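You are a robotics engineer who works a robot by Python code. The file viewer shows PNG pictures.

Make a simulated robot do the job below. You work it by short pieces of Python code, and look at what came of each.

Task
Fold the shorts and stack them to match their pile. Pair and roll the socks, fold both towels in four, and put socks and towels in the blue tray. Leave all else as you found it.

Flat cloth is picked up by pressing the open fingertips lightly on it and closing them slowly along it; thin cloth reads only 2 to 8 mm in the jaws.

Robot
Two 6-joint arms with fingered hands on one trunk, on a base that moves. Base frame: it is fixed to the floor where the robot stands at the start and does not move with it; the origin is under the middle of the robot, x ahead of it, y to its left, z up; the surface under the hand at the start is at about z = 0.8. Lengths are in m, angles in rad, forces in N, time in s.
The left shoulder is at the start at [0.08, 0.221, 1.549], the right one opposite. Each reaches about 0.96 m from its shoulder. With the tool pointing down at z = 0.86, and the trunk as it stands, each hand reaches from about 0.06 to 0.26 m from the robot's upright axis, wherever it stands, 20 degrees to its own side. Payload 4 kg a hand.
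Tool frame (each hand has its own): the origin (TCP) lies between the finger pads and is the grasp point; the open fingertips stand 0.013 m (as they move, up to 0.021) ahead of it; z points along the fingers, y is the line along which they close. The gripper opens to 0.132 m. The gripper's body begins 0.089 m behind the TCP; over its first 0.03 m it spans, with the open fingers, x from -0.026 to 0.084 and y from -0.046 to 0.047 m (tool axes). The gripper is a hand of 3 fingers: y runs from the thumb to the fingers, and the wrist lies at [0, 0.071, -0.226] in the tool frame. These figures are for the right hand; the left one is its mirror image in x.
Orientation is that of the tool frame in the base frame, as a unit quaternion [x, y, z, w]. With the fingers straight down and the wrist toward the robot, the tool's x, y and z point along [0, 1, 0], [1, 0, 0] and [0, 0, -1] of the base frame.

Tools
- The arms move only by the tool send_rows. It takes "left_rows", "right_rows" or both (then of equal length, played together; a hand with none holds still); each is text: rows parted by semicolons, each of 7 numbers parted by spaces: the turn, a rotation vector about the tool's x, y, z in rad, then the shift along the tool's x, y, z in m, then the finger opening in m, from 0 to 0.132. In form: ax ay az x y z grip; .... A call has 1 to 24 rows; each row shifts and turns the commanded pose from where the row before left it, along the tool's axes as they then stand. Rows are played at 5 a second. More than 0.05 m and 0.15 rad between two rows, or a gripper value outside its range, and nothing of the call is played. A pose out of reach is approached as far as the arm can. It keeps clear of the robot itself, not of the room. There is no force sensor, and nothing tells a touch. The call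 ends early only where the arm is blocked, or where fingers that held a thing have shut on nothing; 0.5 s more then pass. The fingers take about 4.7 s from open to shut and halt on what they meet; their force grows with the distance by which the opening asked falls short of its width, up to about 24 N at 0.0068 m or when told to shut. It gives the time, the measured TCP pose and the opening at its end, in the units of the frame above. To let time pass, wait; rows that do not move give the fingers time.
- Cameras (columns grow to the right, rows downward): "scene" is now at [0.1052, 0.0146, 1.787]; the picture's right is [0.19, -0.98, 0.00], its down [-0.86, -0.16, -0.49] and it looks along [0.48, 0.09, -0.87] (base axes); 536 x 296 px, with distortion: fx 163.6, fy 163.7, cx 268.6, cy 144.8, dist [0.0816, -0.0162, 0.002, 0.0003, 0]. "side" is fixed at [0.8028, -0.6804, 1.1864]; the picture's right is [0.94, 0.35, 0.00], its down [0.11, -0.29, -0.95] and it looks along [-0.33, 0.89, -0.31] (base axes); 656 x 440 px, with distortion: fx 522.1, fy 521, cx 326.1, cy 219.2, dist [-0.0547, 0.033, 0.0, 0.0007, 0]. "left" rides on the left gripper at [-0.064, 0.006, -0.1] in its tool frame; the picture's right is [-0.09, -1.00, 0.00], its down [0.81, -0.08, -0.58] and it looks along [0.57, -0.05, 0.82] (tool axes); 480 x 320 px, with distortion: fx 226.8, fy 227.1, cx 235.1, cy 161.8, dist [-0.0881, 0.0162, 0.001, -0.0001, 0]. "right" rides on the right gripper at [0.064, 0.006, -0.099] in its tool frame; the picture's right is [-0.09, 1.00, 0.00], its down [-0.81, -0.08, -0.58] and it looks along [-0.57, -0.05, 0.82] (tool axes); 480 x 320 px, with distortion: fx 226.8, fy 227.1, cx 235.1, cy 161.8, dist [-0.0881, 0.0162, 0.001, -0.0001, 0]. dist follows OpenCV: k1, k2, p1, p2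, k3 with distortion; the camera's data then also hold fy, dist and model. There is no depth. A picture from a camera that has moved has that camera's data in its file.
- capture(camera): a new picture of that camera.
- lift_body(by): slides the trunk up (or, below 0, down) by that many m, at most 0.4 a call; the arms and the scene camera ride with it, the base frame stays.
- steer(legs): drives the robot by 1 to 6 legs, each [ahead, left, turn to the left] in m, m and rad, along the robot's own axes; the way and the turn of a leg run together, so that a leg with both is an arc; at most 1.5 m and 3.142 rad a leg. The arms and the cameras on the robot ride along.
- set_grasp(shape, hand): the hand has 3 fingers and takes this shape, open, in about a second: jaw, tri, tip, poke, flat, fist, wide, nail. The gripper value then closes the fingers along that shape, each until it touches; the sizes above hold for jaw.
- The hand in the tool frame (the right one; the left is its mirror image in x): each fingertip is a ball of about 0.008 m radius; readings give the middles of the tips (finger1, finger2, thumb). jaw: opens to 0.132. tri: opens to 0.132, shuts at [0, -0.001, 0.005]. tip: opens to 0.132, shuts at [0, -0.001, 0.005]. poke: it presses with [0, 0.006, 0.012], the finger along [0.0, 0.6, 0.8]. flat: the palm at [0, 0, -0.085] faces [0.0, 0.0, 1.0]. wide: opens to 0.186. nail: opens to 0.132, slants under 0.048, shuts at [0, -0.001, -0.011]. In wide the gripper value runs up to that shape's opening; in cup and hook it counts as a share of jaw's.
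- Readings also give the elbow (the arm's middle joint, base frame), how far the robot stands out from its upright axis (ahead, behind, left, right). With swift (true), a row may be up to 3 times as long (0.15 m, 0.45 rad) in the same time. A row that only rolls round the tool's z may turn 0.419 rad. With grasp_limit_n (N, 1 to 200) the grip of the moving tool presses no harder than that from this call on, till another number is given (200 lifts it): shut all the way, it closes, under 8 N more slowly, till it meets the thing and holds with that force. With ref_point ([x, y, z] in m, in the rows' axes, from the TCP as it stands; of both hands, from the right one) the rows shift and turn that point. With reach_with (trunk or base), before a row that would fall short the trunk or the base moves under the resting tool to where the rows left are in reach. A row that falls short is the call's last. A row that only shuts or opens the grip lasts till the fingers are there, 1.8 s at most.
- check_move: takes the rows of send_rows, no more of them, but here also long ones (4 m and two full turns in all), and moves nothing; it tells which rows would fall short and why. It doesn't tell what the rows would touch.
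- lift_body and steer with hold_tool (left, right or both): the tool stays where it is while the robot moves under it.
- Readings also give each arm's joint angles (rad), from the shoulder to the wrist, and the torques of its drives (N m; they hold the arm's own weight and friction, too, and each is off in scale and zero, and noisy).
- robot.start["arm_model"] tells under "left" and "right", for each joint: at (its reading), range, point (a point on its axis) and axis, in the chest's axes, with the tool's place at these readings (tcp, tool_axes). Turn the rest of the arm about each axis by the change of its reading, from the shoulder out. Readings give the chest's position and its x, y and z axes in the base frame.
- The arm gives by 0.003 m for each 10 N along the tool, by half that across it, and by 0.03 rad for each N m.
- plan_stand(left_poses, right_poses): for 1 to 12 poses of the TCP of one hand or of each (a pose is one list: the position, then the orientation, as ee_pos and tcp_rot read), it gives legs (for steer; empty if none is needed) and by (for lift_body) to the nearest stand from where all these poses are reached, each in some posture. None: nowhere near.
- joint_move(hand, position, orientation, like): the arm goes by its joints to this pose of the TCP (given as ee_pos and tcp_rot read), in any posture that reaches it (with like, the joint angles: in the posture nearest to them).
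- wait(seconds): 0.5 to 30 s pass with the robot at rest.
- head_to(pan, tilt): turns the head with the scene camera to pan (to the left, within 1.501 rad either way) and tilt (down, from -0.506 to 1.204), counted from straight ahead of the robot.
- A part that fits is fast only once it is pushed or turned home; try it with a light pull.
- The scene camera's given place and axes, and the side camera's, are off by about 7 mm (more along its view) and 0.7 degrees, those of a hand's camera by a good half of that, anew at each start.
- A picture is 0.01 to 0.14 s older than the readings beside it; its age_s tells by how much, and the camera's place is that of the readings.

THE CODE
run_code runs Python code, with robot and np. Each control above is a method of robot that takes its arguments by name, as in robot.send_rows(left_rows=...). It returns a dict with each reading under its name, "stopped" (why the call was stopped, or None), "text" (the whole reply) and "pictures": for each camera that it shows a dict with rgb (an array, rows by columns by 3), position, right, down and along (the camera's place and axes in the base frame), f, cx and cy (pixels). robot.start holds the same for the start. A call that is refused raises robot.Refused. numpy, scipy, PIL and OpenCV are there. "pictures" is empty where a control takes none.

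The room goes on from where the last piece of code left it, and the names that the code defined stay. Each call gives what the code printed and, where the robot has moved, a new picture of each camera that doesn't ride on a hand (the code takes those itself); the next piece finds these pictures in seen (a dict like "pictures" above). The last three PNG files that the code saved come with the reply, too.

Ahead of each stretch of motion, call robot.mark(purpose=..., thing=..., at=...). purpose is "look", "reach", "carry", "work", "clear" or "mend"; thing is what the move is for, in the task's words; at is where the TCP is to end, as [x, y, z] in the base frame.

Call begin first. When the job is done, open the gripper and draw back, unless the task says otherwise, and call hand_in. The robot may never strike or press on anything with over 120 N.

Request:
begin()

```text
The code runs in /workdir/runs/start0.
time_s: 0.0
left_ee_pos: [0.7284, 0.2211, 1.0176]
left_tcp_rot: [0.687, 0.684, 0.174, 0.176]
left_opening: 0.132
left_shape: jaw
left_fingertips: [[-0.0119, 0.0734, 0.0041], [0.0118, 0.0737, 0.0054], [-0.0001, -0.075, 0.0031]]
left_joint angles: [0.0, 0.639, 0.0, 0.99, 0.0, -1.824, -0.003]
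left_joint torques: [-1.43, 18.16, 0.73, 9.28, -0.2, -0.05, -0.21]
left_elbow: [0.334, 0.221, 1.27]
right_ee_pos: [0.5854, 0.0435, 0.9942]
right_tcp_rot: [0.707, 0.707, -0.001, -0.001]
right_opening: 0.132
right_shape: jaw
right_fingertips: [[0.0129, 0.0741, 0.005], [-0.0119, 0.0742, 0.0058], [0.0002, -0.0752, 0.0037]]
right_joint angles: [-0.431, 0.82, 0.0, 0.572, 0.304, -2.023, 0.475]
right_joint torques: [0.11, 16.69, -0.24, 8.71, 0.48, -0.27, 0.19]
right_elbow: [0.352, -0.095, 1.32]
trunk travel left (down, up): [-0.801, 0.039]
robot x, y, heading: [0.0016, -0.0005, 0.002]
stands out: [0.81, 0.29, 0.29, 0.32]
chest position: [0.0056, 0.0012, 1.5484]
chest axes: [[1.0, 0.0, -0.0036], [0.0, 1.0, -0.0008], [0.0036, 0.0008, 1.0]]
head pan, tilt: [0.19, 1.058]
at 0 s; pictures: scene, side
```

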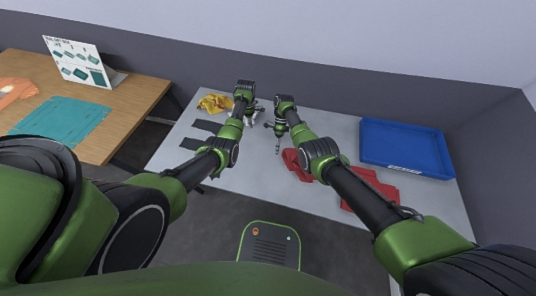

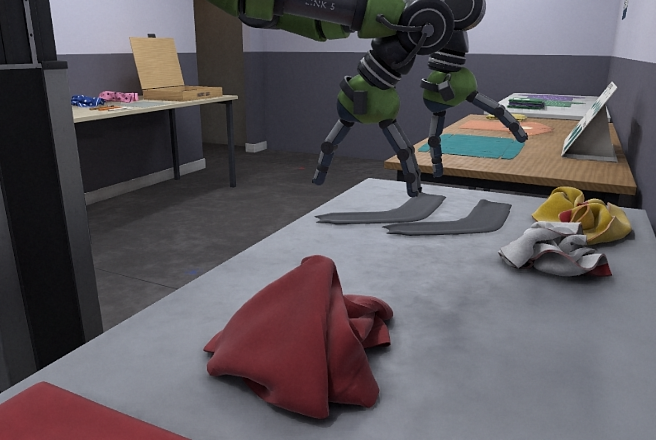

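```python
import numpy as np, cv2, os
from PIL import Image
print(robot.start.keys())
print(robot.start['arm_model'])
def save(p,name,s=2):
    im=Image.fromarray(p['rgb']); im=im.resize((int(im.width*s),int(im.height*s)),Image.LANCZOS); im.save(name)
for k,p in robot.start['pictures'].items():
    print(k,{a:b for a,b in p.items() if a!='rgb'})
save(robot.start['pictures']['scene'],'scene.png',3)
for c in ['left','right']:
    r=robot.capture(camera=c); p=r['pictures'][c]; save(p,c+'.png',2)
    print({a:b for a,b in p.items() if a!='rgb'})
```

```text
dict_keys(['stopped', 'text', 'time_s', 'left_ee_pos', 'left_tcp_rot', 'left_opening', 'left_shape', 'left_fingertips', 'left_joint angles', 'left_joint torques', 'left_elbow', 'right_ee_pos', 'right_tcp_rot', 'right_opening', 'right_shape', 'right_fingertips', 'right_joint angles', 'right_joint torques', 'right_elbow', 'trunk travel left (down, up)', 'robot x, y, heading', 'stands out', 'chest position', 'chest axes', 'head pan, tilt', 'pictures', 'arm_model'])
{'left': {'at': [0.0, 0.63966, 0.0, 0.98925, 0.00035, -1.82404, -0.00384], 'range': [[-1.8675, 1.8675], [-1.15192, 2.16421], [0.0, 0.0], [0.03491, 2.56563], [-2.86234, 2.86234], [-2.00713, 2.00713], [-3.00197, 3.00197]], 'point': [[0.074, 0.2196, 0.1042], [0.0744, 0.2197, 0.0006], [0.1419, 0.2197, -0.0894], [0.3297, 0.2198, -0.2767], [0.4412, 0.2199, -0.3078], [0.6734, 0.2198, -0.2935], [0.66, 0.2199, -0.3622]], 'axis': [[-0.0036, -0.0008, 1.0], [-0.0001, -1.0, -0.0008], [0.0, 0.0, 0.0], [-0.0001, -1.0, -0.0008], [-0.9981, 0.0001, -0.0617], [-0.0001, -1.0, -0.0004], [0.1904, -0.0004, 0.9817]], 'slides': [False, False, False, False, False, False, False], 'tcp': [0.721, 0.2196, -0.5251], 'tool_axes': [[0.0039, 1.0, -0.0003], [0.8744, -0.0033, 0.4851], [0.4851, -0.0022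, -0.8744]]}, 'right': {'at': [-0.43179, 0.81978, 0.0, 0.57247, 0.30281, -2.02284, 0.47543], 'range': [[-1.8675, 1.8675], [-1.15192, 2.16421], [0.0, 0.0], [0.03491, 2.56563], [-2.86234, 2.86234], [-2.00713, 2.00713], [-3.00197, 3.00197]], 'point': [[0.074, -0.2221, 0.1039], [0.0744, -0.222, 0.0002], [0.1494, -0.1875, -0.0762], [0.3477, -0.0963, -0.2268], [0.4396, -0.054, -0.2833], [0.6476, 0.0419, -0.3237], [0.6029, 0.0419, -0.3776]], 'axis': [[0.0036, 0.0008, -1.0], [0.4185, -0.9082, 0.0008], [0.0, 0.0, 0.0], [0.4185, -0.9082, 0.0008], [0.8944, 0.412, -0.1741], [0.3525, -0.8888, -0.2929], [-0.6384, 0.0005, -0.7697]], 'slides': [False, False, False, False, False, False, False], 'tcp': [0.5782, 0.042, -0.5498], 'tool_axes': [[-0.0002, 1.0, 0.0008], [1.0, 0.0002, 0.0057], [0.0057, 0.0008, -1.0]]}}
scene {'position': array([0.1052, 0.0146, 1.787 ]), 'right': array([ 1.885e-01, -9.821e-01,  1.000e-04]), 'down': array([-0.8572, -0.1646, -0.488 ]), 'along': array([ 0.4792,  0.0919, -0.8729]), 'f': 163.6, 'cx': 268.6, 'cy': 144.8, 'fy': 163.7, 'dist': array([ 0.0816, -0.0162,  0.002 ,  0.0003,  0.    ]), 'model': 'radial', 'age_s': 0.026}
right {'position': array([0.5899, 0.109 , 1.0933]), 'right': array([ 0.9956, -0.0934, -0.0022]), 'down': array([-0.0752, -0.8141,  0.5758]), 'along': array([-0.0556, -0.5732, -0.8176]), 'f': 226.8, 'cx': 235.1, 'cy': 161.8, 'fy': 227.1, 'dist': array([-0.0881,  0.0162,  0.001 , -0.0001,  0.    ]), 'model': 'radial', 'age_s': 0.032}
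left {'position': array([0.6856, 0.1572, 1.1082]), 'right': array([-0.875 , -0.0894, -0.4759]), 'down': array([-0.3375,  0.8173,  0.4672]), 'along': array([ 0.3471,  0.5694, -0.7452]), 'f': 226.8, 'cx': 235.1, 'cy': 161.8, 'fy': 227.1, 'dist': array([-0.0881,  0.0162,  0.001 , -0.0001,  0.    ]), 'model': 'radial', 'age_s': 0.038}
side {'position': array([ 0.8028, -0.6804,  1.1864]), 'right': array([0.9366, 0.3505, 0.    ]), 'down': array([ 0.1104, -0.2949, -0.9491]), 'along': array([-0.3327,  0.8889, -0.3149]), 'f': 522.1, 'cx': 326.1, 'cy': 219.2, 'fy': 521.0, 'dist': array([-0.0547,  0.033 ,  0.    ,  0.0007,  0.    ]), 'model': 'radial', 'age_s': 0.02}
{'position': array([0.6856, 0.1572, 1.1082]), 'right': array([-0.875 , -0.0894, -0.4759]), 'down': array([-0.3375,  0.8173,  0.4672]), 'along': array([ 0.3471,  0.5694, -0.7452]), 'f': 226.8, 'cx': 235.1, 'cy': 161.8, 'fy': 227.1, 'dist': array([-0.0881,  0.0162,  0.001 , -0.0001,  0.    ]), 'model': 'radial', 'age_s': 0.038}
{'position': array([0.5899, 0.109 , 1.0933]), 'right': array([ 0.9956, -0.0934, -0.0022]), 'down': array([-0.0752, -0.8141,  0.5758]), 'along': array([-0.0556, -0.5732, -0.8176]), 'f': 226.8, 'cx': 235.1, 'cy': 161.8, 'fy': 227.1, 'dist': array([-0.0881,  0.0162,  0.001 , -0.0001,  0.    ]), 'model': 'radial', 'age_s': 0.032}
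at 0 s; pictures: scene.png, left.png, right.png
```

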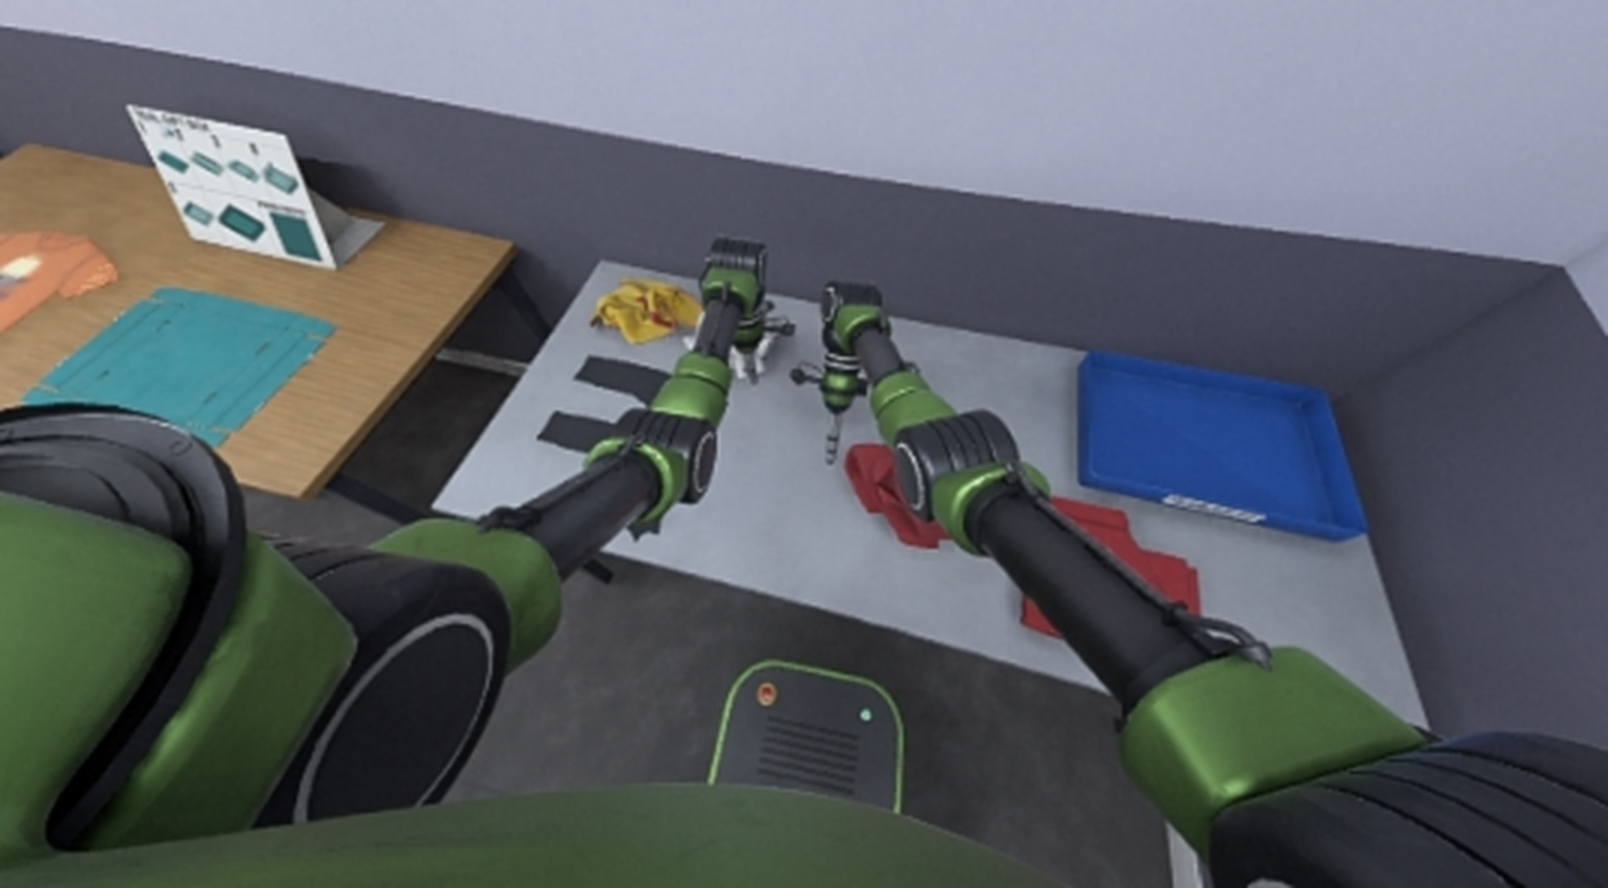

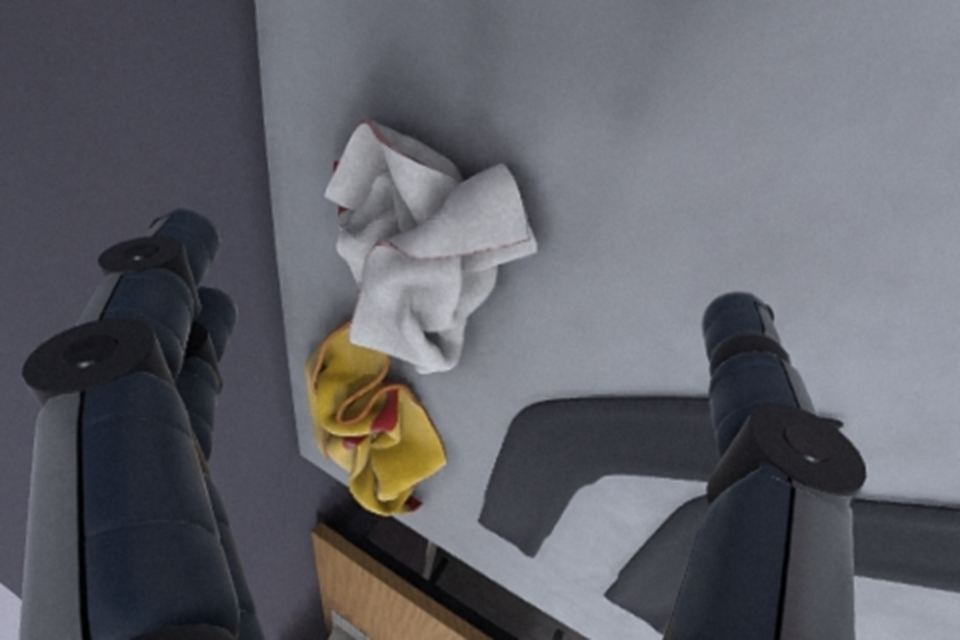

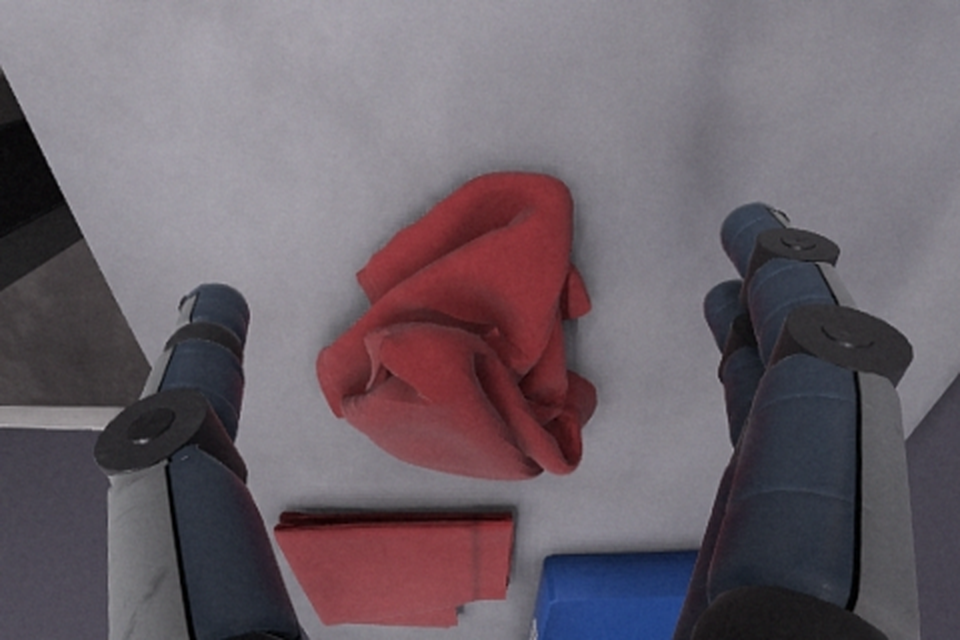

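```python
import time
from scipy.spatial.transform import Rotation as R, Slerp
def Kd(p):
    return np.array([[p['f'],0,p['cx']],[0,p.get('fy',p['f']),p['cy']],[0,0,1.]]), np.array(p.get('dist',np.zeros(5)),float)
def Rc(p):
    M=np.array([p['right'],p['down'],p['along']],float); u,s,vt=np.linalg.svd(M); return u@vt
def proj(p,X):
    X=np.atleast_2d(np.array(X,float)); c=(X-p['position'])@Rc(p).T
    K,d=Kd(p); z=np.maximum(c[:,2],1e-6); x=c[:,0]/z; y=c[:,1]/z; r2=x*x+y*y
    f=1+d[0]*r2+d[1]*r2**2+d[4]*r2**3
    xd=x*f+2*d[2]*x*y+d[3]*(r2+2*x*x); yd=y*f+d[2]*(r2+2*y*y)+2*d[3]*x*y
    uv=np.stack([K[0,0]*xd+K[0,2],K[1,1]*yd+K[1,2]],1)
    uv[(c[:,2]<=0.01)|(r2>(4.5 if p['f']<200 else 3))]=-1e4
    return uv
def ray(p,u,v):
    K,d=Kd(p); n=cv2.undistortPointsIter(np.array([[[u,v]]],float),K,d,None,None,(3,100,1e-9))[0,0]
    r=Rc(p).T@np.array([n[0],n[1],1]); return r/np.linalg.norm(r)
ZT=0.8
def back(p,u,v,z=None,s=1):
    if z is None: z=ZT
    if s!=1: u=(u+.5)/s-.5; v=(v+.5)/s-.5
    r=ray(p,u,v); return p['position']+r*(z-p['position'][2])/r[2]
def tri(obs):
    A=np.zeros((3,3));b=np.zeros(3);L=[]
    for p,u,v,s in obs:
        r=ray(p,(u+.5)/s-.5,(v+.5)/s-.5); M=np.eye(3)-np.outer(r,r); A+=M;b+=M@p['position'];L.append((M,p['position']))
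    X=np.linalg.solve(A,b); return X,[round(float(np.linalg.norm(M@(X-o))),4) for M,o in L]
def ortho(p,x0,x1,y0,y1,name=None,z=None,res=0.001,grid=0.05):
    # picture: up = +x, left = +y
    if z is None: z=ZT
    xs=np.arange(x1,x0,-res); ys=np.arange(y1,y0,-res)
    Y,X=np.meshgrid(ys,xs); uv=proj(p,np.stack([X.ravel(),Y.ravel(),np.full(X.size,z)],1)).astype(np.float32)
    im=cv2.remap(np.ascontiguousarray(p['rgb']),uv[:,0].reshape(X.shape),uv[:,1].reshape(X.shape),cv2.INTER_CUBIC)
    if grid:
        o=im.copy()
        for x in np.arange(np.ceil(x0/grid)*grid,x1,grid):
            r=int(round((x1-x)/res)); cv2.line(o,(0,r),(im.shape[1],r),(255,255,0),1)
        for y in np.arange(np.ceil(y0/grid)*grid,y1,grid):
            c=int(round((y1-y)/res)); cv2.line(o,(c,0),(c,im.shape[0]),(255,255,0),1)
        im=cv2.addWeighted(im,.75,o,.25,0)
        for x in np.arange(np.ceil(x0/grid)*grid,x1,grid):
            r=int(round((x1-x)/res)); cv2.putText(im,'%.2f'%x,(2,r-2),0,0.4,(0,255,255),1)
        for y in np.arange(np.ceil(y0/grid)*grid,y1,grid):
            c=int(round((y1-y)/res)); cv2.putText(im,'%.2f'%y,(c+2,12),0,0.4,(0,255,255),1)
    if name: Image.fromarray(im).save(name)
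    return im
def cap(c):
    return robot.capture(camera=c)['pictures'][c]
P0={c:cap(c) for c in ['scene','side','left','right']}
ortho(P0['scene'],0.2,1.1,-1.0,0.8,'o1.png',res=0.00125,grid=0.1)
ortho(P0['right'],0.2,1.1,-1.0,0.3,'o2.png',res=0.001)
ortho(P0['left'],0.2,1.1,-0.2,0.8,'o3.png',res=0.001)
```

```text
at 0 s; pictures: o1.png, o2.png, o3.png
```

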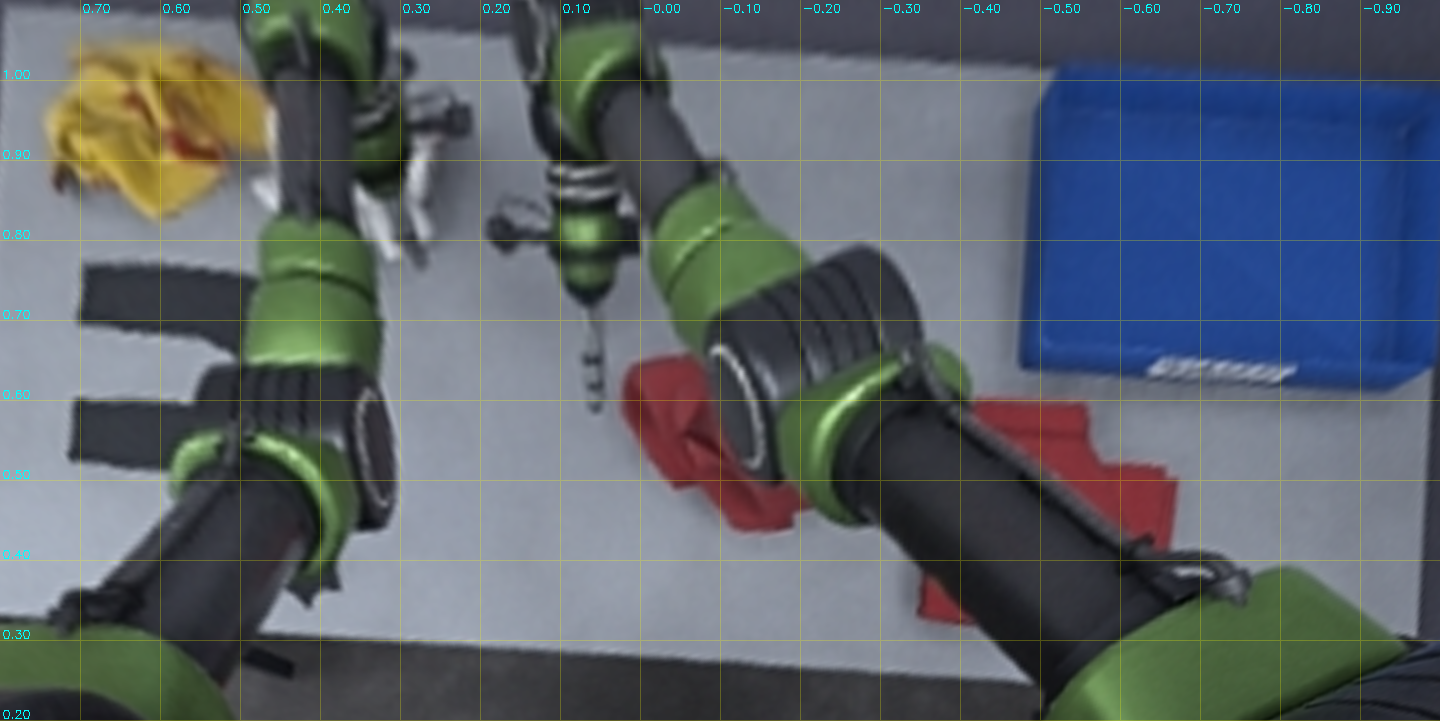

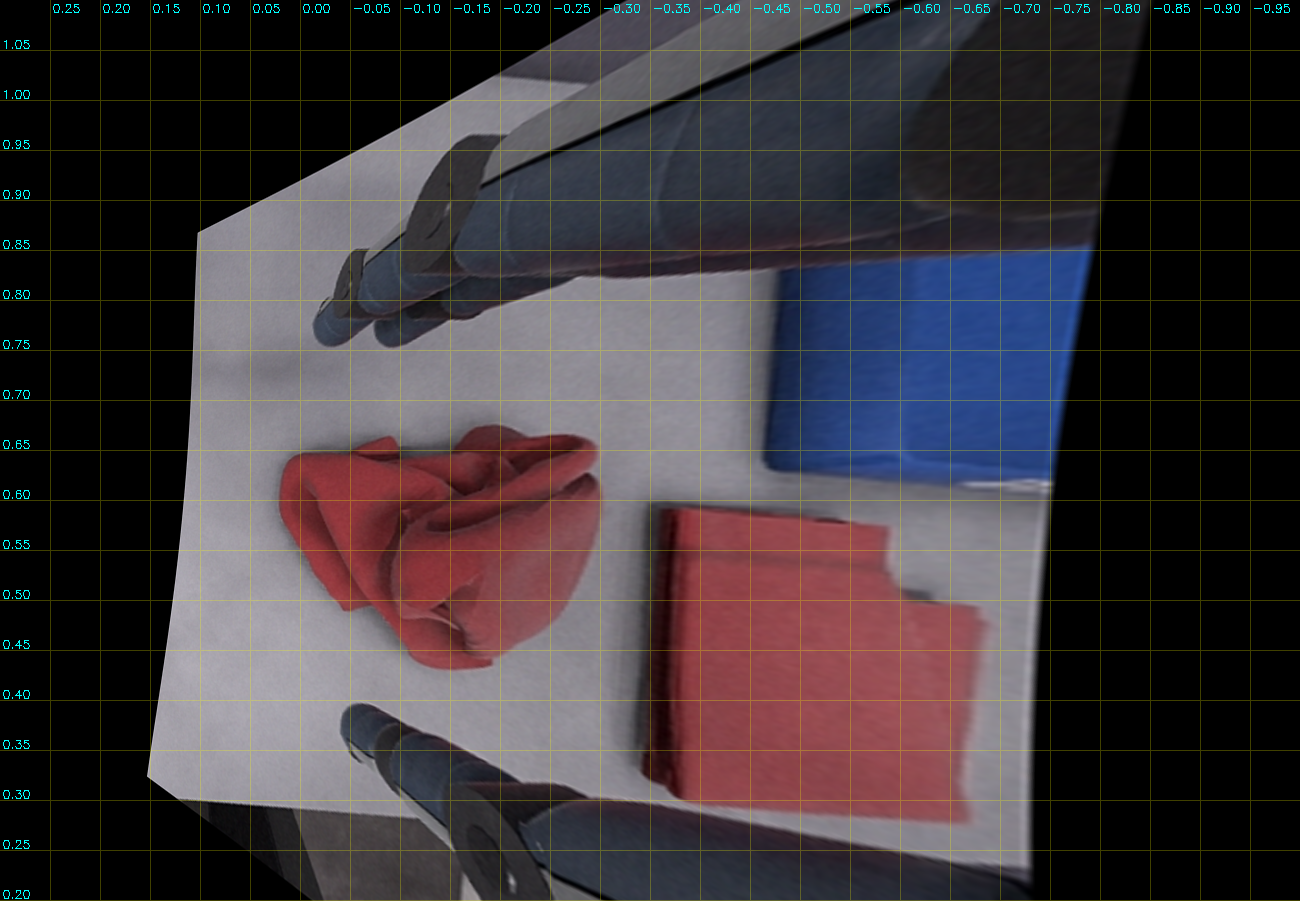

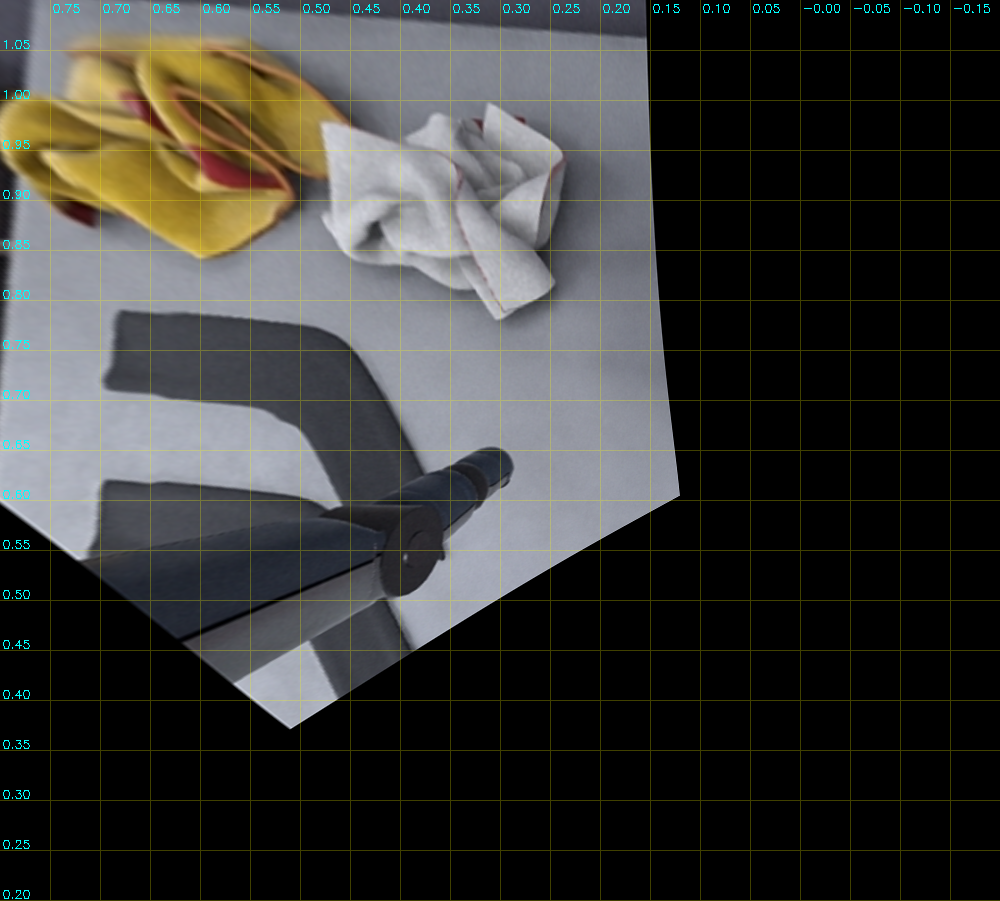

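```python
from scipy.optimize import least_squares
AM=robot.start['arm_model']
def fk_chest(hand,q,allpts=False):
    m=AM[hand]; T=np.eye(4); pts=[]
    for i in range(7):
        a=np.array(m['axis'][i]); p=np.array(m['point'][i])
        pts.append(T[:3,:3]@p+T[:3,3])
        if np.linalg.norm(a)<.5: continue
        a=a/np.linalg.norm(a); th=q[i]-m['at'][i]
        K=np.array([[0,-a[2],a[1]],[a[2],0,-a[0]],[-a[1],a[0],0]])
        Rm=np.eye(3)+np.sin(th)*K+(1-np.cos(th))*K@K
        Ti=np.eye(4); Ti[:3,:3]=Rm; Ti[:3,3]=p-Rm@p; T=T@Ti
    pos=T[:3,:3]@np.array(m['tcp'])+T[:3,3]; Rm=T[:3,:3]@np.array(m['tool_axes']).T
    return (pos,Rm,pts) if allpts else (pos,Rm)
S=robot.start
IDX=[0,1,3,4,5,6]
def ik(hand,pos,Rm,chest,heading=0,q0=None,tries=1):
    # chest: chest position in base frame
    H=R.from_euler('z',heading).as_matrix()
    pc=H.T@(np.array(pos)-chest); Rcn=H.T@Rm
    rg=np.array(AM[hand]['range'])[IDX]
    def f(x):
        q=np.zeros(7); q[IDX]=x; p,r=fk_chest(hand,q)
        E=Rcn.T@r
        return np.r_[(p-pc),0.1*(E-np.eye(3)).ravel()]
    best=None
    rs=np.random.RandomState(0)
    for t in range(tries):
        if t==0: x0=np.array(q0 if q0 is not None else AM[hand]['at'])[IDX]
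        else: x0=rs.uniform(rg[:,0],rg[:,1])*0.7+0.3*rg.mean(1)
        x0=np.clip(x0,rg[:,0]+1e-3,rg[:,1]-1e-3)
        s=least_squares(f,x0,bounds=(rg[:,0],rg[:,1]),max_nfev=40,xtol=1e-6,ftol=1e-6)
        e=np.linalg.norm(s.fun)
        if best is None or e<best[1]-1e-4:
            q=np.zeros(7); q[IDX]=s.x; best=(q,e)
        if e<5e-4: break
    return best
def Rt(yaw,tilt=0,tdir=None):
    # yaw (deg): heading of the tool's y (thumb->fingers) from base +x; tilt (deg): fingers lean toward heading tdir (default: yaw)
    R0=np.array([[0,1,0],[1,0,0],[0,0,-1.]]).T
    M=R.from_euler('z',yaw,degrees=True).as_matrix()@R0
    if tdir is None: tdir=yaw
    d=np.array([np.cos(np.radians(tdir)),np.sin(np.radians(tdir)),0]); ax=np.cross([0,0,-1],d)
    return R.from_rotvec(ax*np.radians(tilt)).as_matrix()@M
ch=np.array(S['chest position'])
t=time.time()
for dz in [0,-0.15,-0.3]:
  print('dz',dz)
  for yaw in [0,45,90,135,180,-135,-90,-45]:
    row=''
    q0=None
    for x in [0.3,0.4,0.5,0.6,0.7,0.8]:
        q,e=ik('right',[x,-0.15,0.81],Rt(yaw),ch+[0,0,dz],q0=q0,tries=4)
        if e<1e-3: q0=q
        row+=' | '+(' '.join('%4.1f'%v for v in q[[3,4,5,6]]) if e<1e-3 else '        --         ')
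    print('%5d'%yaw,row)
print(time.time()-t)
```

```text
dz 0
    0  |  1.4  0.2 -2.0  0.2 |  1.1  0.1 -1.9  0.2 |  0.5  0.1 -1.7  0.1 |         --          |         --          |         --         
   45  |  1.4 -0.2 -1.9 -0.4 |  1.1 -0.3 -1.9 -0.5 |  0.6 -0.3 -1.7 -0.5 |         --          |         --          |         --         
   90  |  1.5 -0.6 -1.7 -0.9 |  1.3 -0.6 -1.6 -1.1 |  0.9 -0.7 -1.5 -1.1 |         --          |         --          |         --         
  135  |  1.6 -0.7 -1.2 -1.5 |  1.4 -0.7 -1.1 -1.7 |  1.1 -0.7 -1.0 -1.7 |  0.6 -0.8 -0.9 -1.6 |         --          |         --         
  180  |  1.7  2.6  0.6  0.8 |  1.5  2.8  0.6  0.5 |         --          |         --          |         --          |         --         
 -135  |  1.7  0.6 -0.7  2.1 |  1.5  0.6 -0.8  2.1 |  1.2  0.6 -0.8  2.1 |  0.7  0.7 -0.7  1.9 |         --          |         --         
  -90  |  1.6  0.7 -1.3  1.4 |  1.4  0.7 -1.3  1.4 |  1.0  0.7 -1.3  1.3 |         --          |         --          |         --         
  -45  |  1.5  0.5 -1.7  0.8 |  1.2  0.5 -1.7  0.8 |  0.7  0.5 -1.6  0.7 |         --          |         --          |         --         
dz -0.15
    0  |         --          |         --          |         --          |         --          |         --          |         --         
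   45  |         --          |         --          |         --          |         --          |         --          |         --         
   90  |         --          |  1.8 -0.7 -2.0 -1.3 |  1.5 -0.7 -1.9 -1.4 |  1.1 -0.7 -1.7 -1.4 |         --          |         --         
  135  |  2.1 -0.7 -1.5 -1.7 |  1.9 -0.6 -1.5 -1.9 |  1.7 -0.6 -1.4 -2.0 |  1.4 -0.6 -1.3 -2.0 |  0.8 -0.6 -1.1 -2.0 |         --         
  180  |  2.2  2.8  1.0  0.5 |         --          |         --          |         --          |         --          |         --         
 -135  |  2.2  0.5 -1.1  2.4 |  2.0  0.5 -1.2  2.4 |  1.7  0.5 -1.2  2.4 |  1.4  0.5 -1.2  2.3 |  0.9  0.5 -1.0  2.2 |         --         
  -90  |  2.1  0.7 -1.6  1.6 |  1.9  0.7 -1.7  1.7 |  1.6  0.7 -1.7  1.7 |  1.2  0.7 -1.6  1.6 |  0.4  0.7 -1.3  1.4 |         --         
  -45  |         --          |         --          |         --          |  0.9  0.5 -2.0  0.9 |         --          |         --         
dz -0.3
    0  |         --          |         --          |         --          |         --          |         --          |         --         
   45  |         --          |         --          |         --          |         --          |         --          |         --         
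   90  |         --          |         --          |         --          |         --          |  1.0 -0.7 -1.9 -1.5 |         --         
  135  |  2.5  2.4  1.9  1.1 |  2.3  2.5  1.8  0.9 |  2.0  2.5  1.7  0.9 |  1.7  2.6  1.6  0.9 |  1.3  2.6  1.5  0.9 |  0.5  2.5  1.2  1.1
  180  |         --          |         --          |         --          |         --          |         --          |         --         
 -135  |         --          |  2.4  0.4 -1.6  2.6 |  2.1  0.4 -1.6  2.6 |  1.8  0.4 -1.5  2.5 |  1.3  0.5 -1.4  2.4 |  0.7  0.5 -1.1  2.3
  -90  |  2.5 -2.4  2.0 -1.2 |         --          |  1.9 -2.4  2.0 -1.2 |  1.6 -2.4  1.9 -1.3 |  1.1 -2.4  1.7 -1.4 |         --         
  -45  |         --          |         --          |         --          |         --          |         --          |         --         
7.960937261581421
at 0 s; pictures: none, as the robot has not moved
```

```python
def crop(p,box,name,s=4,gain=1.0,gamma=1.0):
    a=p['rgb'][box[1]:box[3],box[0]:box[2]].astype(float)
    a=np.clip(255*(a*gain/255)**gamma,0,255).astype(np.uint8)
    im=Image.fromarray(a); im=im.resize((int(im.width*s),int(im.height*s)),Image.BICUBIC); im.save(name); return im
def capavg(c,n=6):
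    ps=[cap(c) for i in range(n)]
    p=dict(ps[-1]); p['rgb']=np.mean([q['rgb'].astype(float) for q in ps],0).round().astype(np.uint8); return p
a=cap('right');b=cap('right'); print(np.abs(a['rgb'].astype(int)-b['rgb']).mean())
P0={c:capavg(c) for c in ['scene','side','left','right']}
crop(P0['right'],(120,70,330,320),'a.png',5,gain=1.3)
crop(P0['side'],(0,230,420,440),'b.png',3.5,gain=1.5)
crop(P0['left'],(130,40,300,280),'c.png',5,gain=1.2)
```

```text
1.9450434027777779
at 0 s; pictures: a.png, b.png, c.png
```

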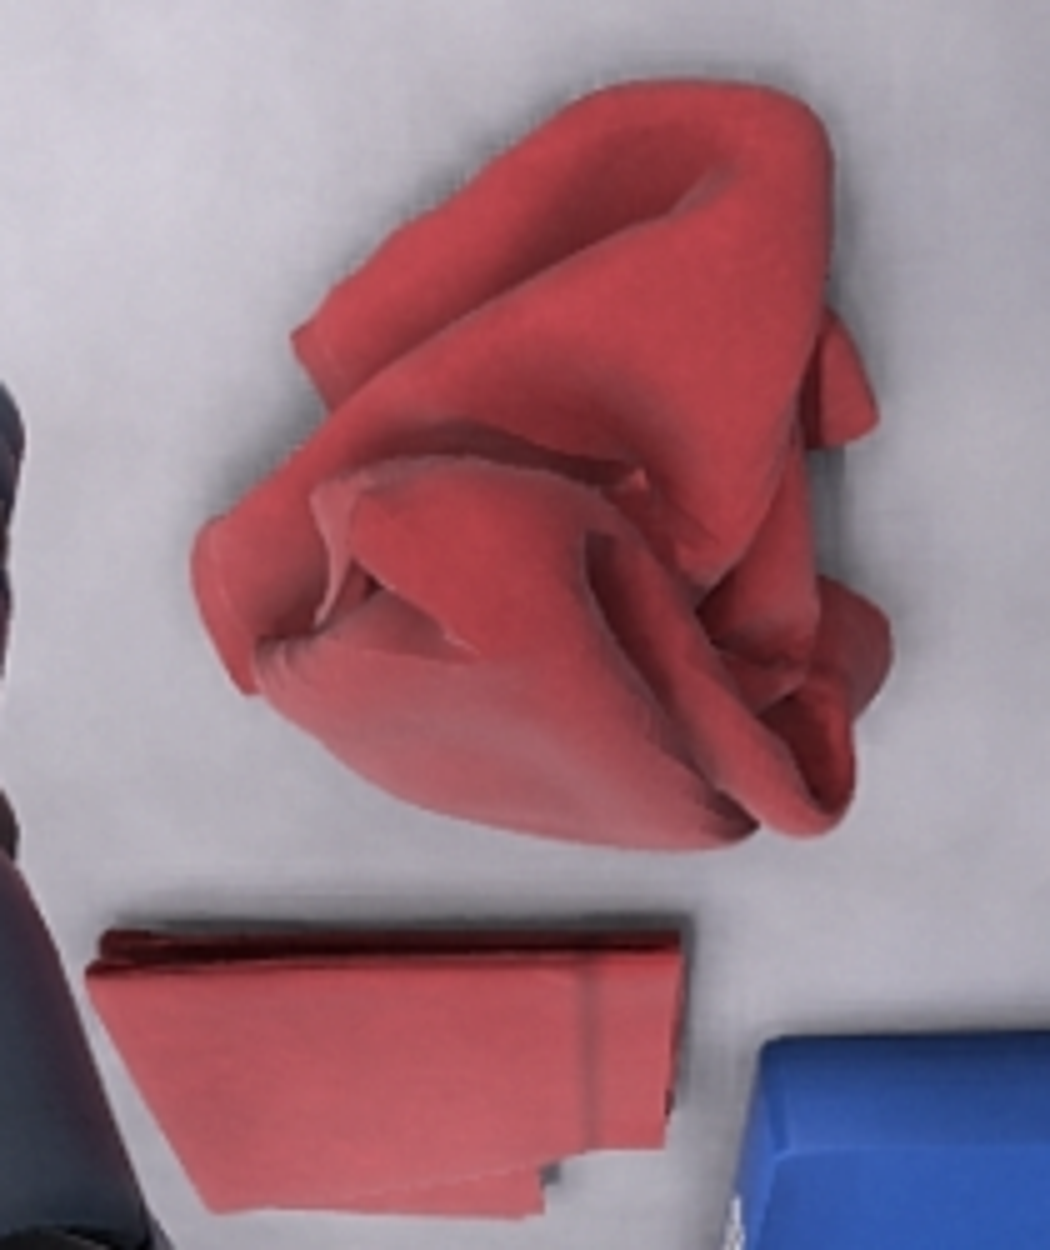

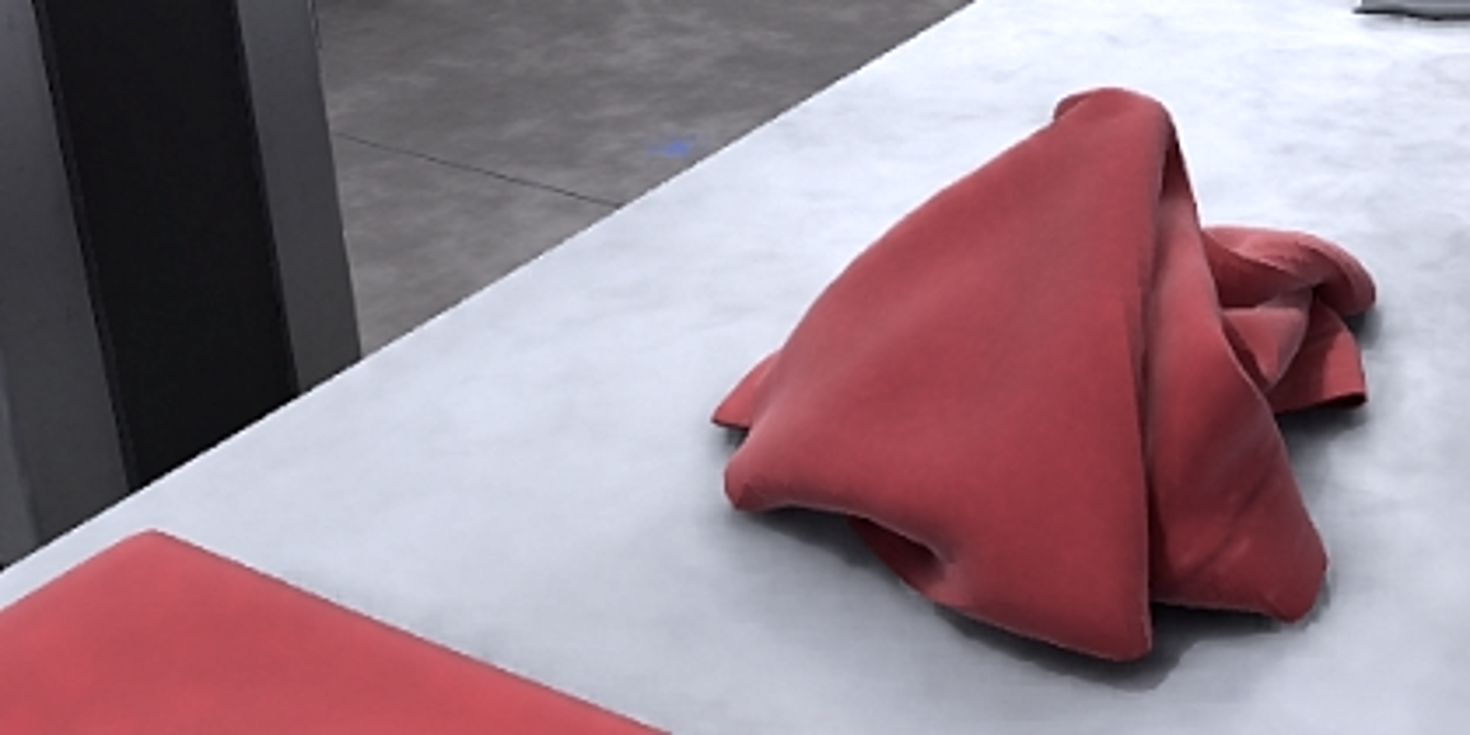

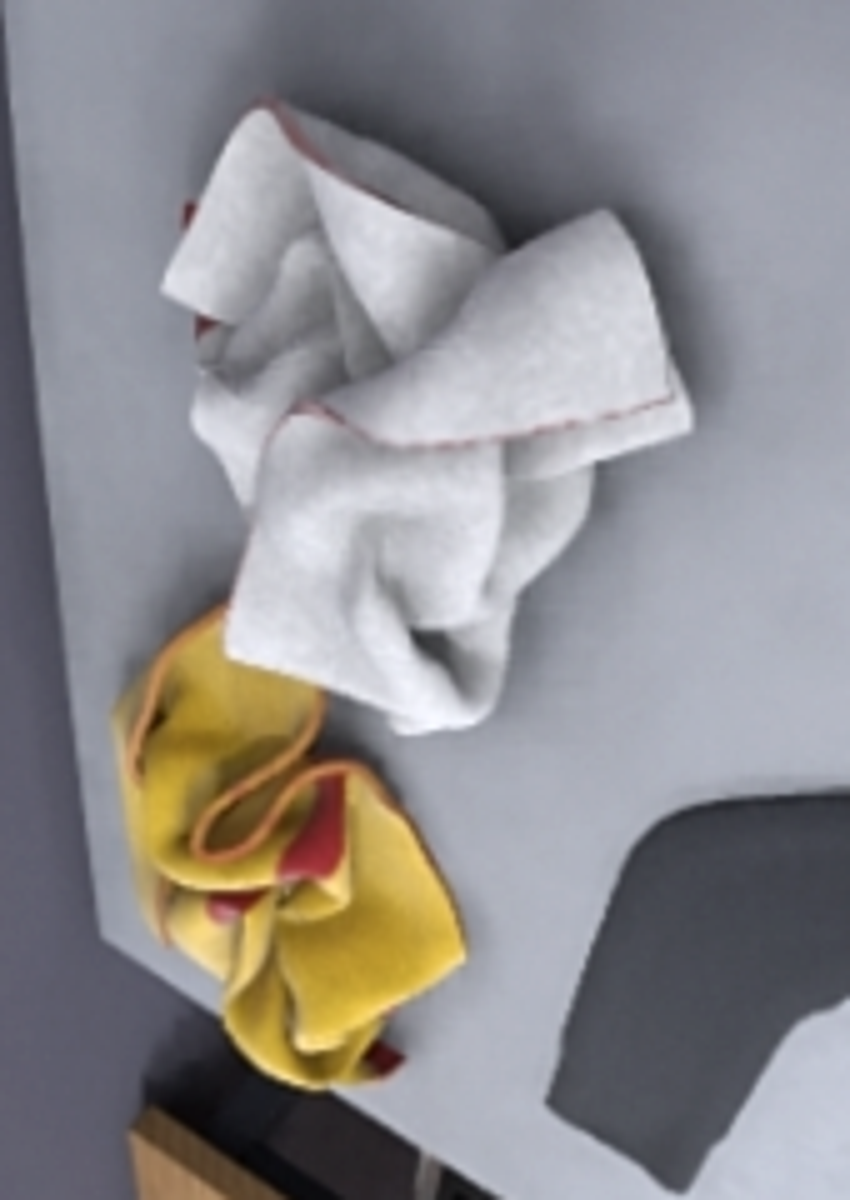

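```python
from scipy.interpolate import PchipInterpolator
ST=dict(robot.start)
GR={'left':0.132,'right':0.132}
def upd(r):
    for k,v in r.items():
        if k!='pictures': ST[k]=v
    return r
def pose(h):
    return np.array(ST[h+'_ee_pos'],float), R.from_quat(ST[h+'_tcp_rot']).as_matrix()
def show():
    for h in ['left','right']:
        p,m=pose(h); print(h,np.round(p,4),'z',np.round(m[:,2],2),'y',np.round(m[:,1],2),'open',ST[h+'_opening'],'q',np.round(ST[h+'_joint angles'],2))
    print('base',ST['robot x, y, heading'],'chest',ST['chest position'],'t',ST['time_s'],'stopped',ST['stopped'])
def plan(L=None,Rr=None,v=0.04,w=0.12,n=None,ease=True):
    # keyframes (pos|None, R|None, grip|None) per hand, the same count for both; returns dense poses
    K={}
    for h,ks in (('left',L),('right',Rr)):
        if ks is None: continue
        p,m=pose(h); g=GR[h]; out=[(p,m,g)]
        for k in ks:
            k=tuple(k)+(None,)*(3-len(k))
            p=np.array(k[0],float) if k[0] is not None else p; m=k[1] if k[1] is not None else m; g=k[2] if k[2] is not None else g
            out.append((p,m,g))
        K[h]=out
    nk=len(next(iter(K.values()))); assert all(len(o)==nk for o in K.values())
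    vs=np.broadcast_to(v,(nk-1,))
    d=[]
    for i in range(nk-1):
        d.append(max(0.3,max(max(np.linalg.norm(o[i+1][0]-o[i][0])/vs[i],R.from_matrix(o[i][1].T@o[i+1][1]).magnitude()/w,abs(o[i+1][2]-o[i][2])/0.012) for o in K.values())))
    ts=np.r_[0,np.cumsum(d)]
    N=n or int(np.ceil(ts[-1]+(1.0 if ease else 0)))
    while True:
        wt=np.ones(N)
        if ease and N>=3: wt[0]=wt[-1]=0.5
        s=np.cumsum(wt)/wt.sum()*ts[-1]; s[-1]=ts[-1]; s=np.minimum(s,ts[-1])
        D={};ok=True
        for h,o in K.items():
            Pp=PchipInterpolator(ts,np.array([k[0] for k in o]))(s)
            Ms=Slerp(ts,R.from_matrix([k[1] for k in o]))(s).as_matrix()
            G=np.interp(s,ts,[k[2] for k in o]); D[h]=list(zip(Pp,Ms,G))
            p,m=o[0][:2]
            for a,b,g in D[h]:
                if np.linalg.norm(a-p)>0.0495 or R.from_matrix(m.T@b).magnitude()>0.148: ok=False
                p,m=a,b
        if ok: return D
        N+=1
def torows(h,dense,start=None):
    p,m=start or pose(h); rows=[]
    for a,b,g in dense:
        rv=R.from_matrix(m.T@b).as_rotvec(); t=m.T@(a-p)
        rows.append(' '.join('%.5f'%x for x in np.r_[rv,t])+' %.4f'%g); p,m=a,b
    return rows
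def ikcheck(D,verbose=True,chest=None,heading=None):
    ch=np.array(chest if chest is not None else ST['chest position']); hd=ST['robot x, y, heading'][2] if heading is None else heading; good=True
    for h,dense in D.items():
        q=np.array(ST[h+'_joint angles']); rg=np.array(AM[h]['range'])[IDX]; bad=[];mm=9;mj=0;mx=0
        for i,(a,b,g) in enumerate(dense):
            q1,e=ik(h,a,b,ch,hd,q0=q); mx=max(mx,np.abs(q1-q).max()); q=q1
            mg=np.minimum(q[IDX]-rg[:,0],rg[:,1]-q[IDX])
            if mg.min()<mm: mm=mg.min();mj=(IDX[int(mg.argmin())],i)
            if e>2e-3: bad.append((i,round(e,3)))
        if bad: good=False
        if verbose: print(h,'rows',len(dense),'bad',bad[:8],'margin %.2f'%mm,mj,'maxstep %.2f'%mx,'end q',np.round(q,2))
    return good
def check(D):
    kw={h+'_rows':';'.join(torows(h,d)[:24]) for h,d in D.items()}
    print(robot.check_move(**kw)['text'][:900])
def play(D,quiet=False,**kw):
    rows={h:torows(h,d) for h,d in D.items()}; N=len(next(iter(rows.values())))
    nc=int(np.ceil(N/24)); cuts=np.linspace(0,N,nc+1).round().astype(int)
    for a,b in zip(cuts[:-1],cuts[1:]):
        r=upd(robot.send_rows(**{h+'_rows':';'.join(rows[h][a:b]) for h in rows},**kw))
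        for h in D: GR[h]=float(D[h][b-1][2])
        if r['stopped']: print('STOPPED',r['stopped']); print(r['text'][:600]); break
    if not quiet:
        for h in D:
            p,m=pose(h); print(h,'err',np.round(p-D[h][-1][0],4),'rot %.3f'%R.from_matrix(m.T@D[h][-1][1]).magnitude())
        show()
    return r
def go(L=None,Rr=None,v=0.04,w=0.12,n=None,ease=True,force=False,quiet=False,**kw):
    D=plan(L,Rr,v,w,n,ease)
    if not ikcheck(D,verbose=not quiet) and not force: raise Exception('ik fails')
    return play(D,quiet=quiet,**kw)
D=plan(Rr=[([0.46,-0.33,1.0],Rt(0,12),0.07)])
ikcheck(D); check(D)
D=plan(Rr=[([0.46,-0.33,1.0],Rt(0,25),0.07)])
ikcheck(D); check(D)
```

```text
right rows 11 bad [(0, np.float64(0.008)), (1, np.float64(0.025)), (2, np.float64(0.037)), (3, np.float64(0.05)), (4, np.float64(0.061)), (5, np.float64(0.073)), (6, np.float64(0.083)), (7, np.float64(0.092))] margin 0.00 (3, 5) maxstep 0.28 end q [ 0.28  0.95  0.    0.03 -0.14 -2.01 -0.35]
right hand would fall short: row 1, 2, 3, 4, 5, 6, 7, 8, 9, 10, 11 (row 1: joint 5 at its end (1 is at the shoulder); short by 0.018 m and 0.017 rad; no clear posture reaches the last pose from here; it does with the base 0.0 m ahead and 0.3 to the left; it does with the tool turned by [0.0, -0.524, 0.0] rad about the base axes; with reach_with the robot looks for a place from which the rows are in reach)
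right fingertips at the last pose, as now bent (base frame): [[0.531, -0.32, 1.012], [0.531, -0.344, 1.012], [0.385, -0.332, 0.981]]
right rows 11 bad [(0, np.float64(0.009)), (1, np.float64(0.028)), (2, np.float64(0.044)), (3, np.float64(0.059)), (4, np.float64(0.073)), (5, np.float64(0.087)), (6, np.float64(0.099)), (7, np.float64(0.11))] margin 0.00 (3, 4) maxstep 0.32 end q [ 0.33  0.95  0.    0.03 -0.09 -2.01 -0.43]
right hand would fall short: row 1, 2, 3, 4, 5, 6, 7, 8, 9, 10, 11 (row 1: joint 5 at its end (1 is at the shoulder); short by 0.019 m and 0.017 rad; no clear posture reaches the last pose from here; it does with the base 0.0 m ahead and 0.2 to the left; it does with the tool turned by [0.175, -0.192, 0.087] rad about the base axes; with reach_with the robot looks for a place from which the rows are in reach)
right fingertips at the last pose, as now bent (base frame): [[0.527, -0.32, 1.028], [0.527, -0.344, 1.028], [0.392, -0.332, 0.966]]
at 0 s; pictures: scene, side
```

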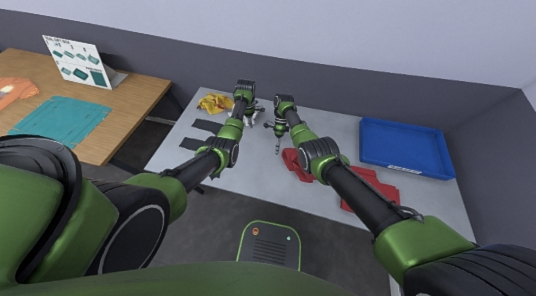

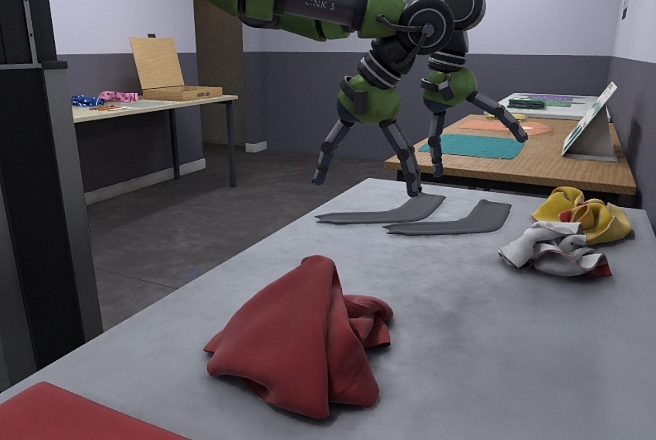

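```python
_A={h:dict(ax=[np.array(a)/max(np.linalg.norm(a),1e-9) for a in AM[h]['axis']],pt=[np.array(p) for p in AM[h]['point']],at=np.array(AM[h]['at']),rg=np.array(AM[h]['range'])[IDX],tcp=np.array(AM[h]['tcp']),ta=R.from_matrix(np.array(AM[h]['tool_axes']).T).as_matrix()) for h in AM}
for h in _A:
    _A[h]['K']=[np.array([[0,-a[2],a[1]],[a[2],0,-a[0]],[-a[1],a[0],0]]) for a in _A[h]['ax']]
    _A[h]['K2']=[k@k for k in _A[h]['K']]
I3=np.eye(3)
def fkj(h,q):
    m=_A[h]; Rm=I3; t=np.zeros(3); ax=[];pt=[]
    for i in IDX:
        ax.append(Rm@m['ax'][i]); pt.append(Rm@m['pt'][i]+t)
        th=q[i]-m['at'][i]; Ri=I3+np.sin(th)*m['K'][i]+(1-np.cos(th))*m['K2'][i]
        t=t+Rm@(m['pt'][i]-Ri@m['pt'][i]); Rm=Rm@Ri
    p=Rm@m['tcp']+t; ax=np.array(ax); pt=np.array(pt)
    return p,Rm@m['ta'],np.vstack([np.cross(ax,p-pt).T,0.15*ax.T]),pt
def ik(hand,pos,Rm,chest,heading=0,q0=None,tries=1):
    c,s=np.cos(heading),np.sin(heading); H=np.array([[c,-s,0],[s,c,0],[0,0,1]])
    pc=H.T@(np.array(pos)-chest); Rn=H.T@Rm; rg=_A[hand]['rg']; best=None
    seeds=[q0 if q0 is not None else [0,0.5,0,1.2,0,-1.3,0],[0,0.5,0,1.2,0.6,-1.3,1.5],[0,0.5,0,1.2,-0.6,-1.3,-1.5],[0,0.5,0,1.2,0,-1.3,0],[0,0.5,0,1.2,0.4,-0.8,2.5],[0,0.5,0,1.2,-0.4,-0.8,-2.5]]
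    for sd in seeds[:tries]:
        q=np.array(sd,float)
        for it in range(40):
            p,r,J,_=fkj(hand,q); e=np.r_[pc-p,0.15*cv2.Rodrigues(Rn@r.T)[0].ravel()]; en=np.linalg.norm(e)
            if en<1e-4: break
            dq=np.linalg.solve(J.T@J+1e-4*np.eye(6),J.T@e); dq*=min(1,0.4/np.abs(dq).max())
            qn=np.clip(q[IDX]+dq,rg[:,0],rg[:,1])
            if np.abs(qn-q[IDX]).max()<1e-5: break
            q[IDX]=qn
        if best is None or en<best[1]: best=(q,float(en))
        if en<5e-4: break
    return best
D=plan(Rr=[([0.585,-0.03,1.0],Rt(-35,12,0),0.11),([0.56,-0.45,1.02],Rt(-90,25,0),0.07)])
ikcheck(D); check(D)
```

```text
right rows 19 bad [(1, 0.004), (2, 0.003)] margin 0.00 (5, 1) maxstep 0.17 end q [ 0.67  0.29  0.    1.46  0.82 -1.84  0.94]
right hand would fall short: row 2, 3 (row 2: joint 5 at its end (1 is at the shoulder); short by 0.009 m and 0.105 rad; another posture of the arm reaches the last pose; with reach_with the robot looks for a place from which the rows are in reach)
right fingertips at the last pose, as now bent (base frame): [[0.571, -0.525, 1.022], [0.549, -0.525, 1.012], [0.559, -0.376, 1.018]]
at 0 s; pictures: scene, side
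```

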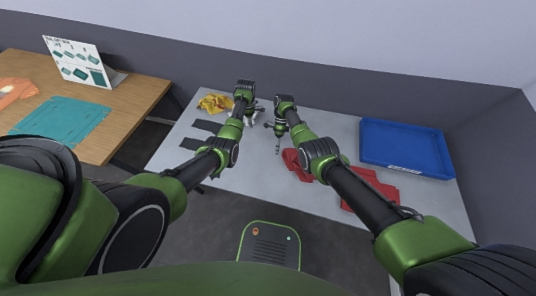

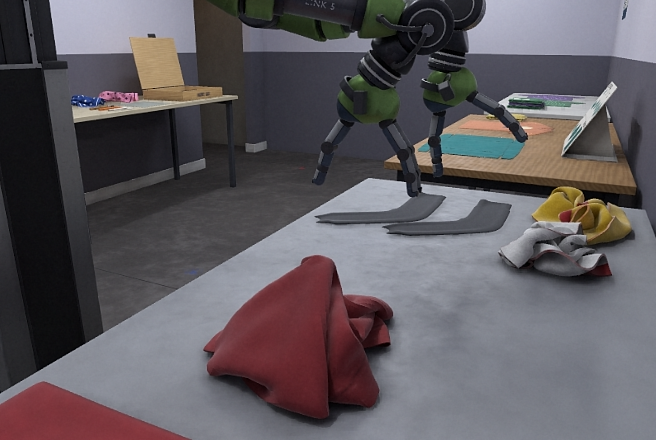

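```python
D=plan(Rr=[([0.63,0.0,1.0],Rt(-35,16,0)),([0.66,-0.13,1.02],Rt(-90,25,0))])
assert ikcheck(D)
robot.mark(purpose='look',thing='the shorts and their pile',at=[0.56,-0.49,1.03])
play(D)
A1=capavg('right',4); save(A1,'a.png',2.5)
go(Rr=[([0.56,-0.49,1.03],Rt(-90,25,0))])
A2=capavg('right',4); save(A2,'b.png',2.5)
ortho(A2,0.22,0.72,-0.78,-0.25,'c.png',z=0.82,res=0.0005)
```

```text
right rows 15 bad [] margin 0.02 (5, 0) maxstep 0.13 end q [-0.04  0.28  0.    1.47  0.7  -1.35  1.44]
right err [-0.0021 -0.0015  0.0019] rot 0.004
left [0.7283 0.2204 1.0174] z [ 0.48 -0.   -0.88] y [ 0.88 -0.    0.48] open 0.132 q [ 0.    0.64  0.    0.98  0.   -1.82 -0.  ]
right [ 0.6579 -0.1315  1.0219] z [ 0.42 -0.   -0.91] y [-0. -1.  0.] open 0.132 q [-0.04  0.27  0.    1.5   0.7  -1.36  1.44]
base [0.0016, -0.0005, 0.002] chest [0.005, 0.0002, 1.5484] t 4.4 stopped None
right rows 11 bad [] margin 0.13 (5, 10) maxstep 0.08 end q [ 0.73  0.36  0.    1.38  0.82 -1.88  0.89]
right err [ 0.0004  0.0002 -0.0016] rot 0.004
left [0.7283 0.2195 1.0176] z [ 0.48 -0.   -0.88] y [ 0.88 -0.    0.48] open 0.132 q [ 0.    0.64  0.    0.98  0.   -1.82 -0.  ]
right [ 0.5604 -0.4898  1.0284] z [ 0.43  0.   -0.9 ] y [ 0. -1. -0.] open 0.132 q [ 0.73  0.36  0.    1.39  0.82 -1.88  0.89]
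base [0.0016, -0.0005, 0.002] chest [0.0047, -0.0011, 1.5484] t 8.0 stopped None
at 8 s; pictures: scene, side, a.png, b.png, c.png
```

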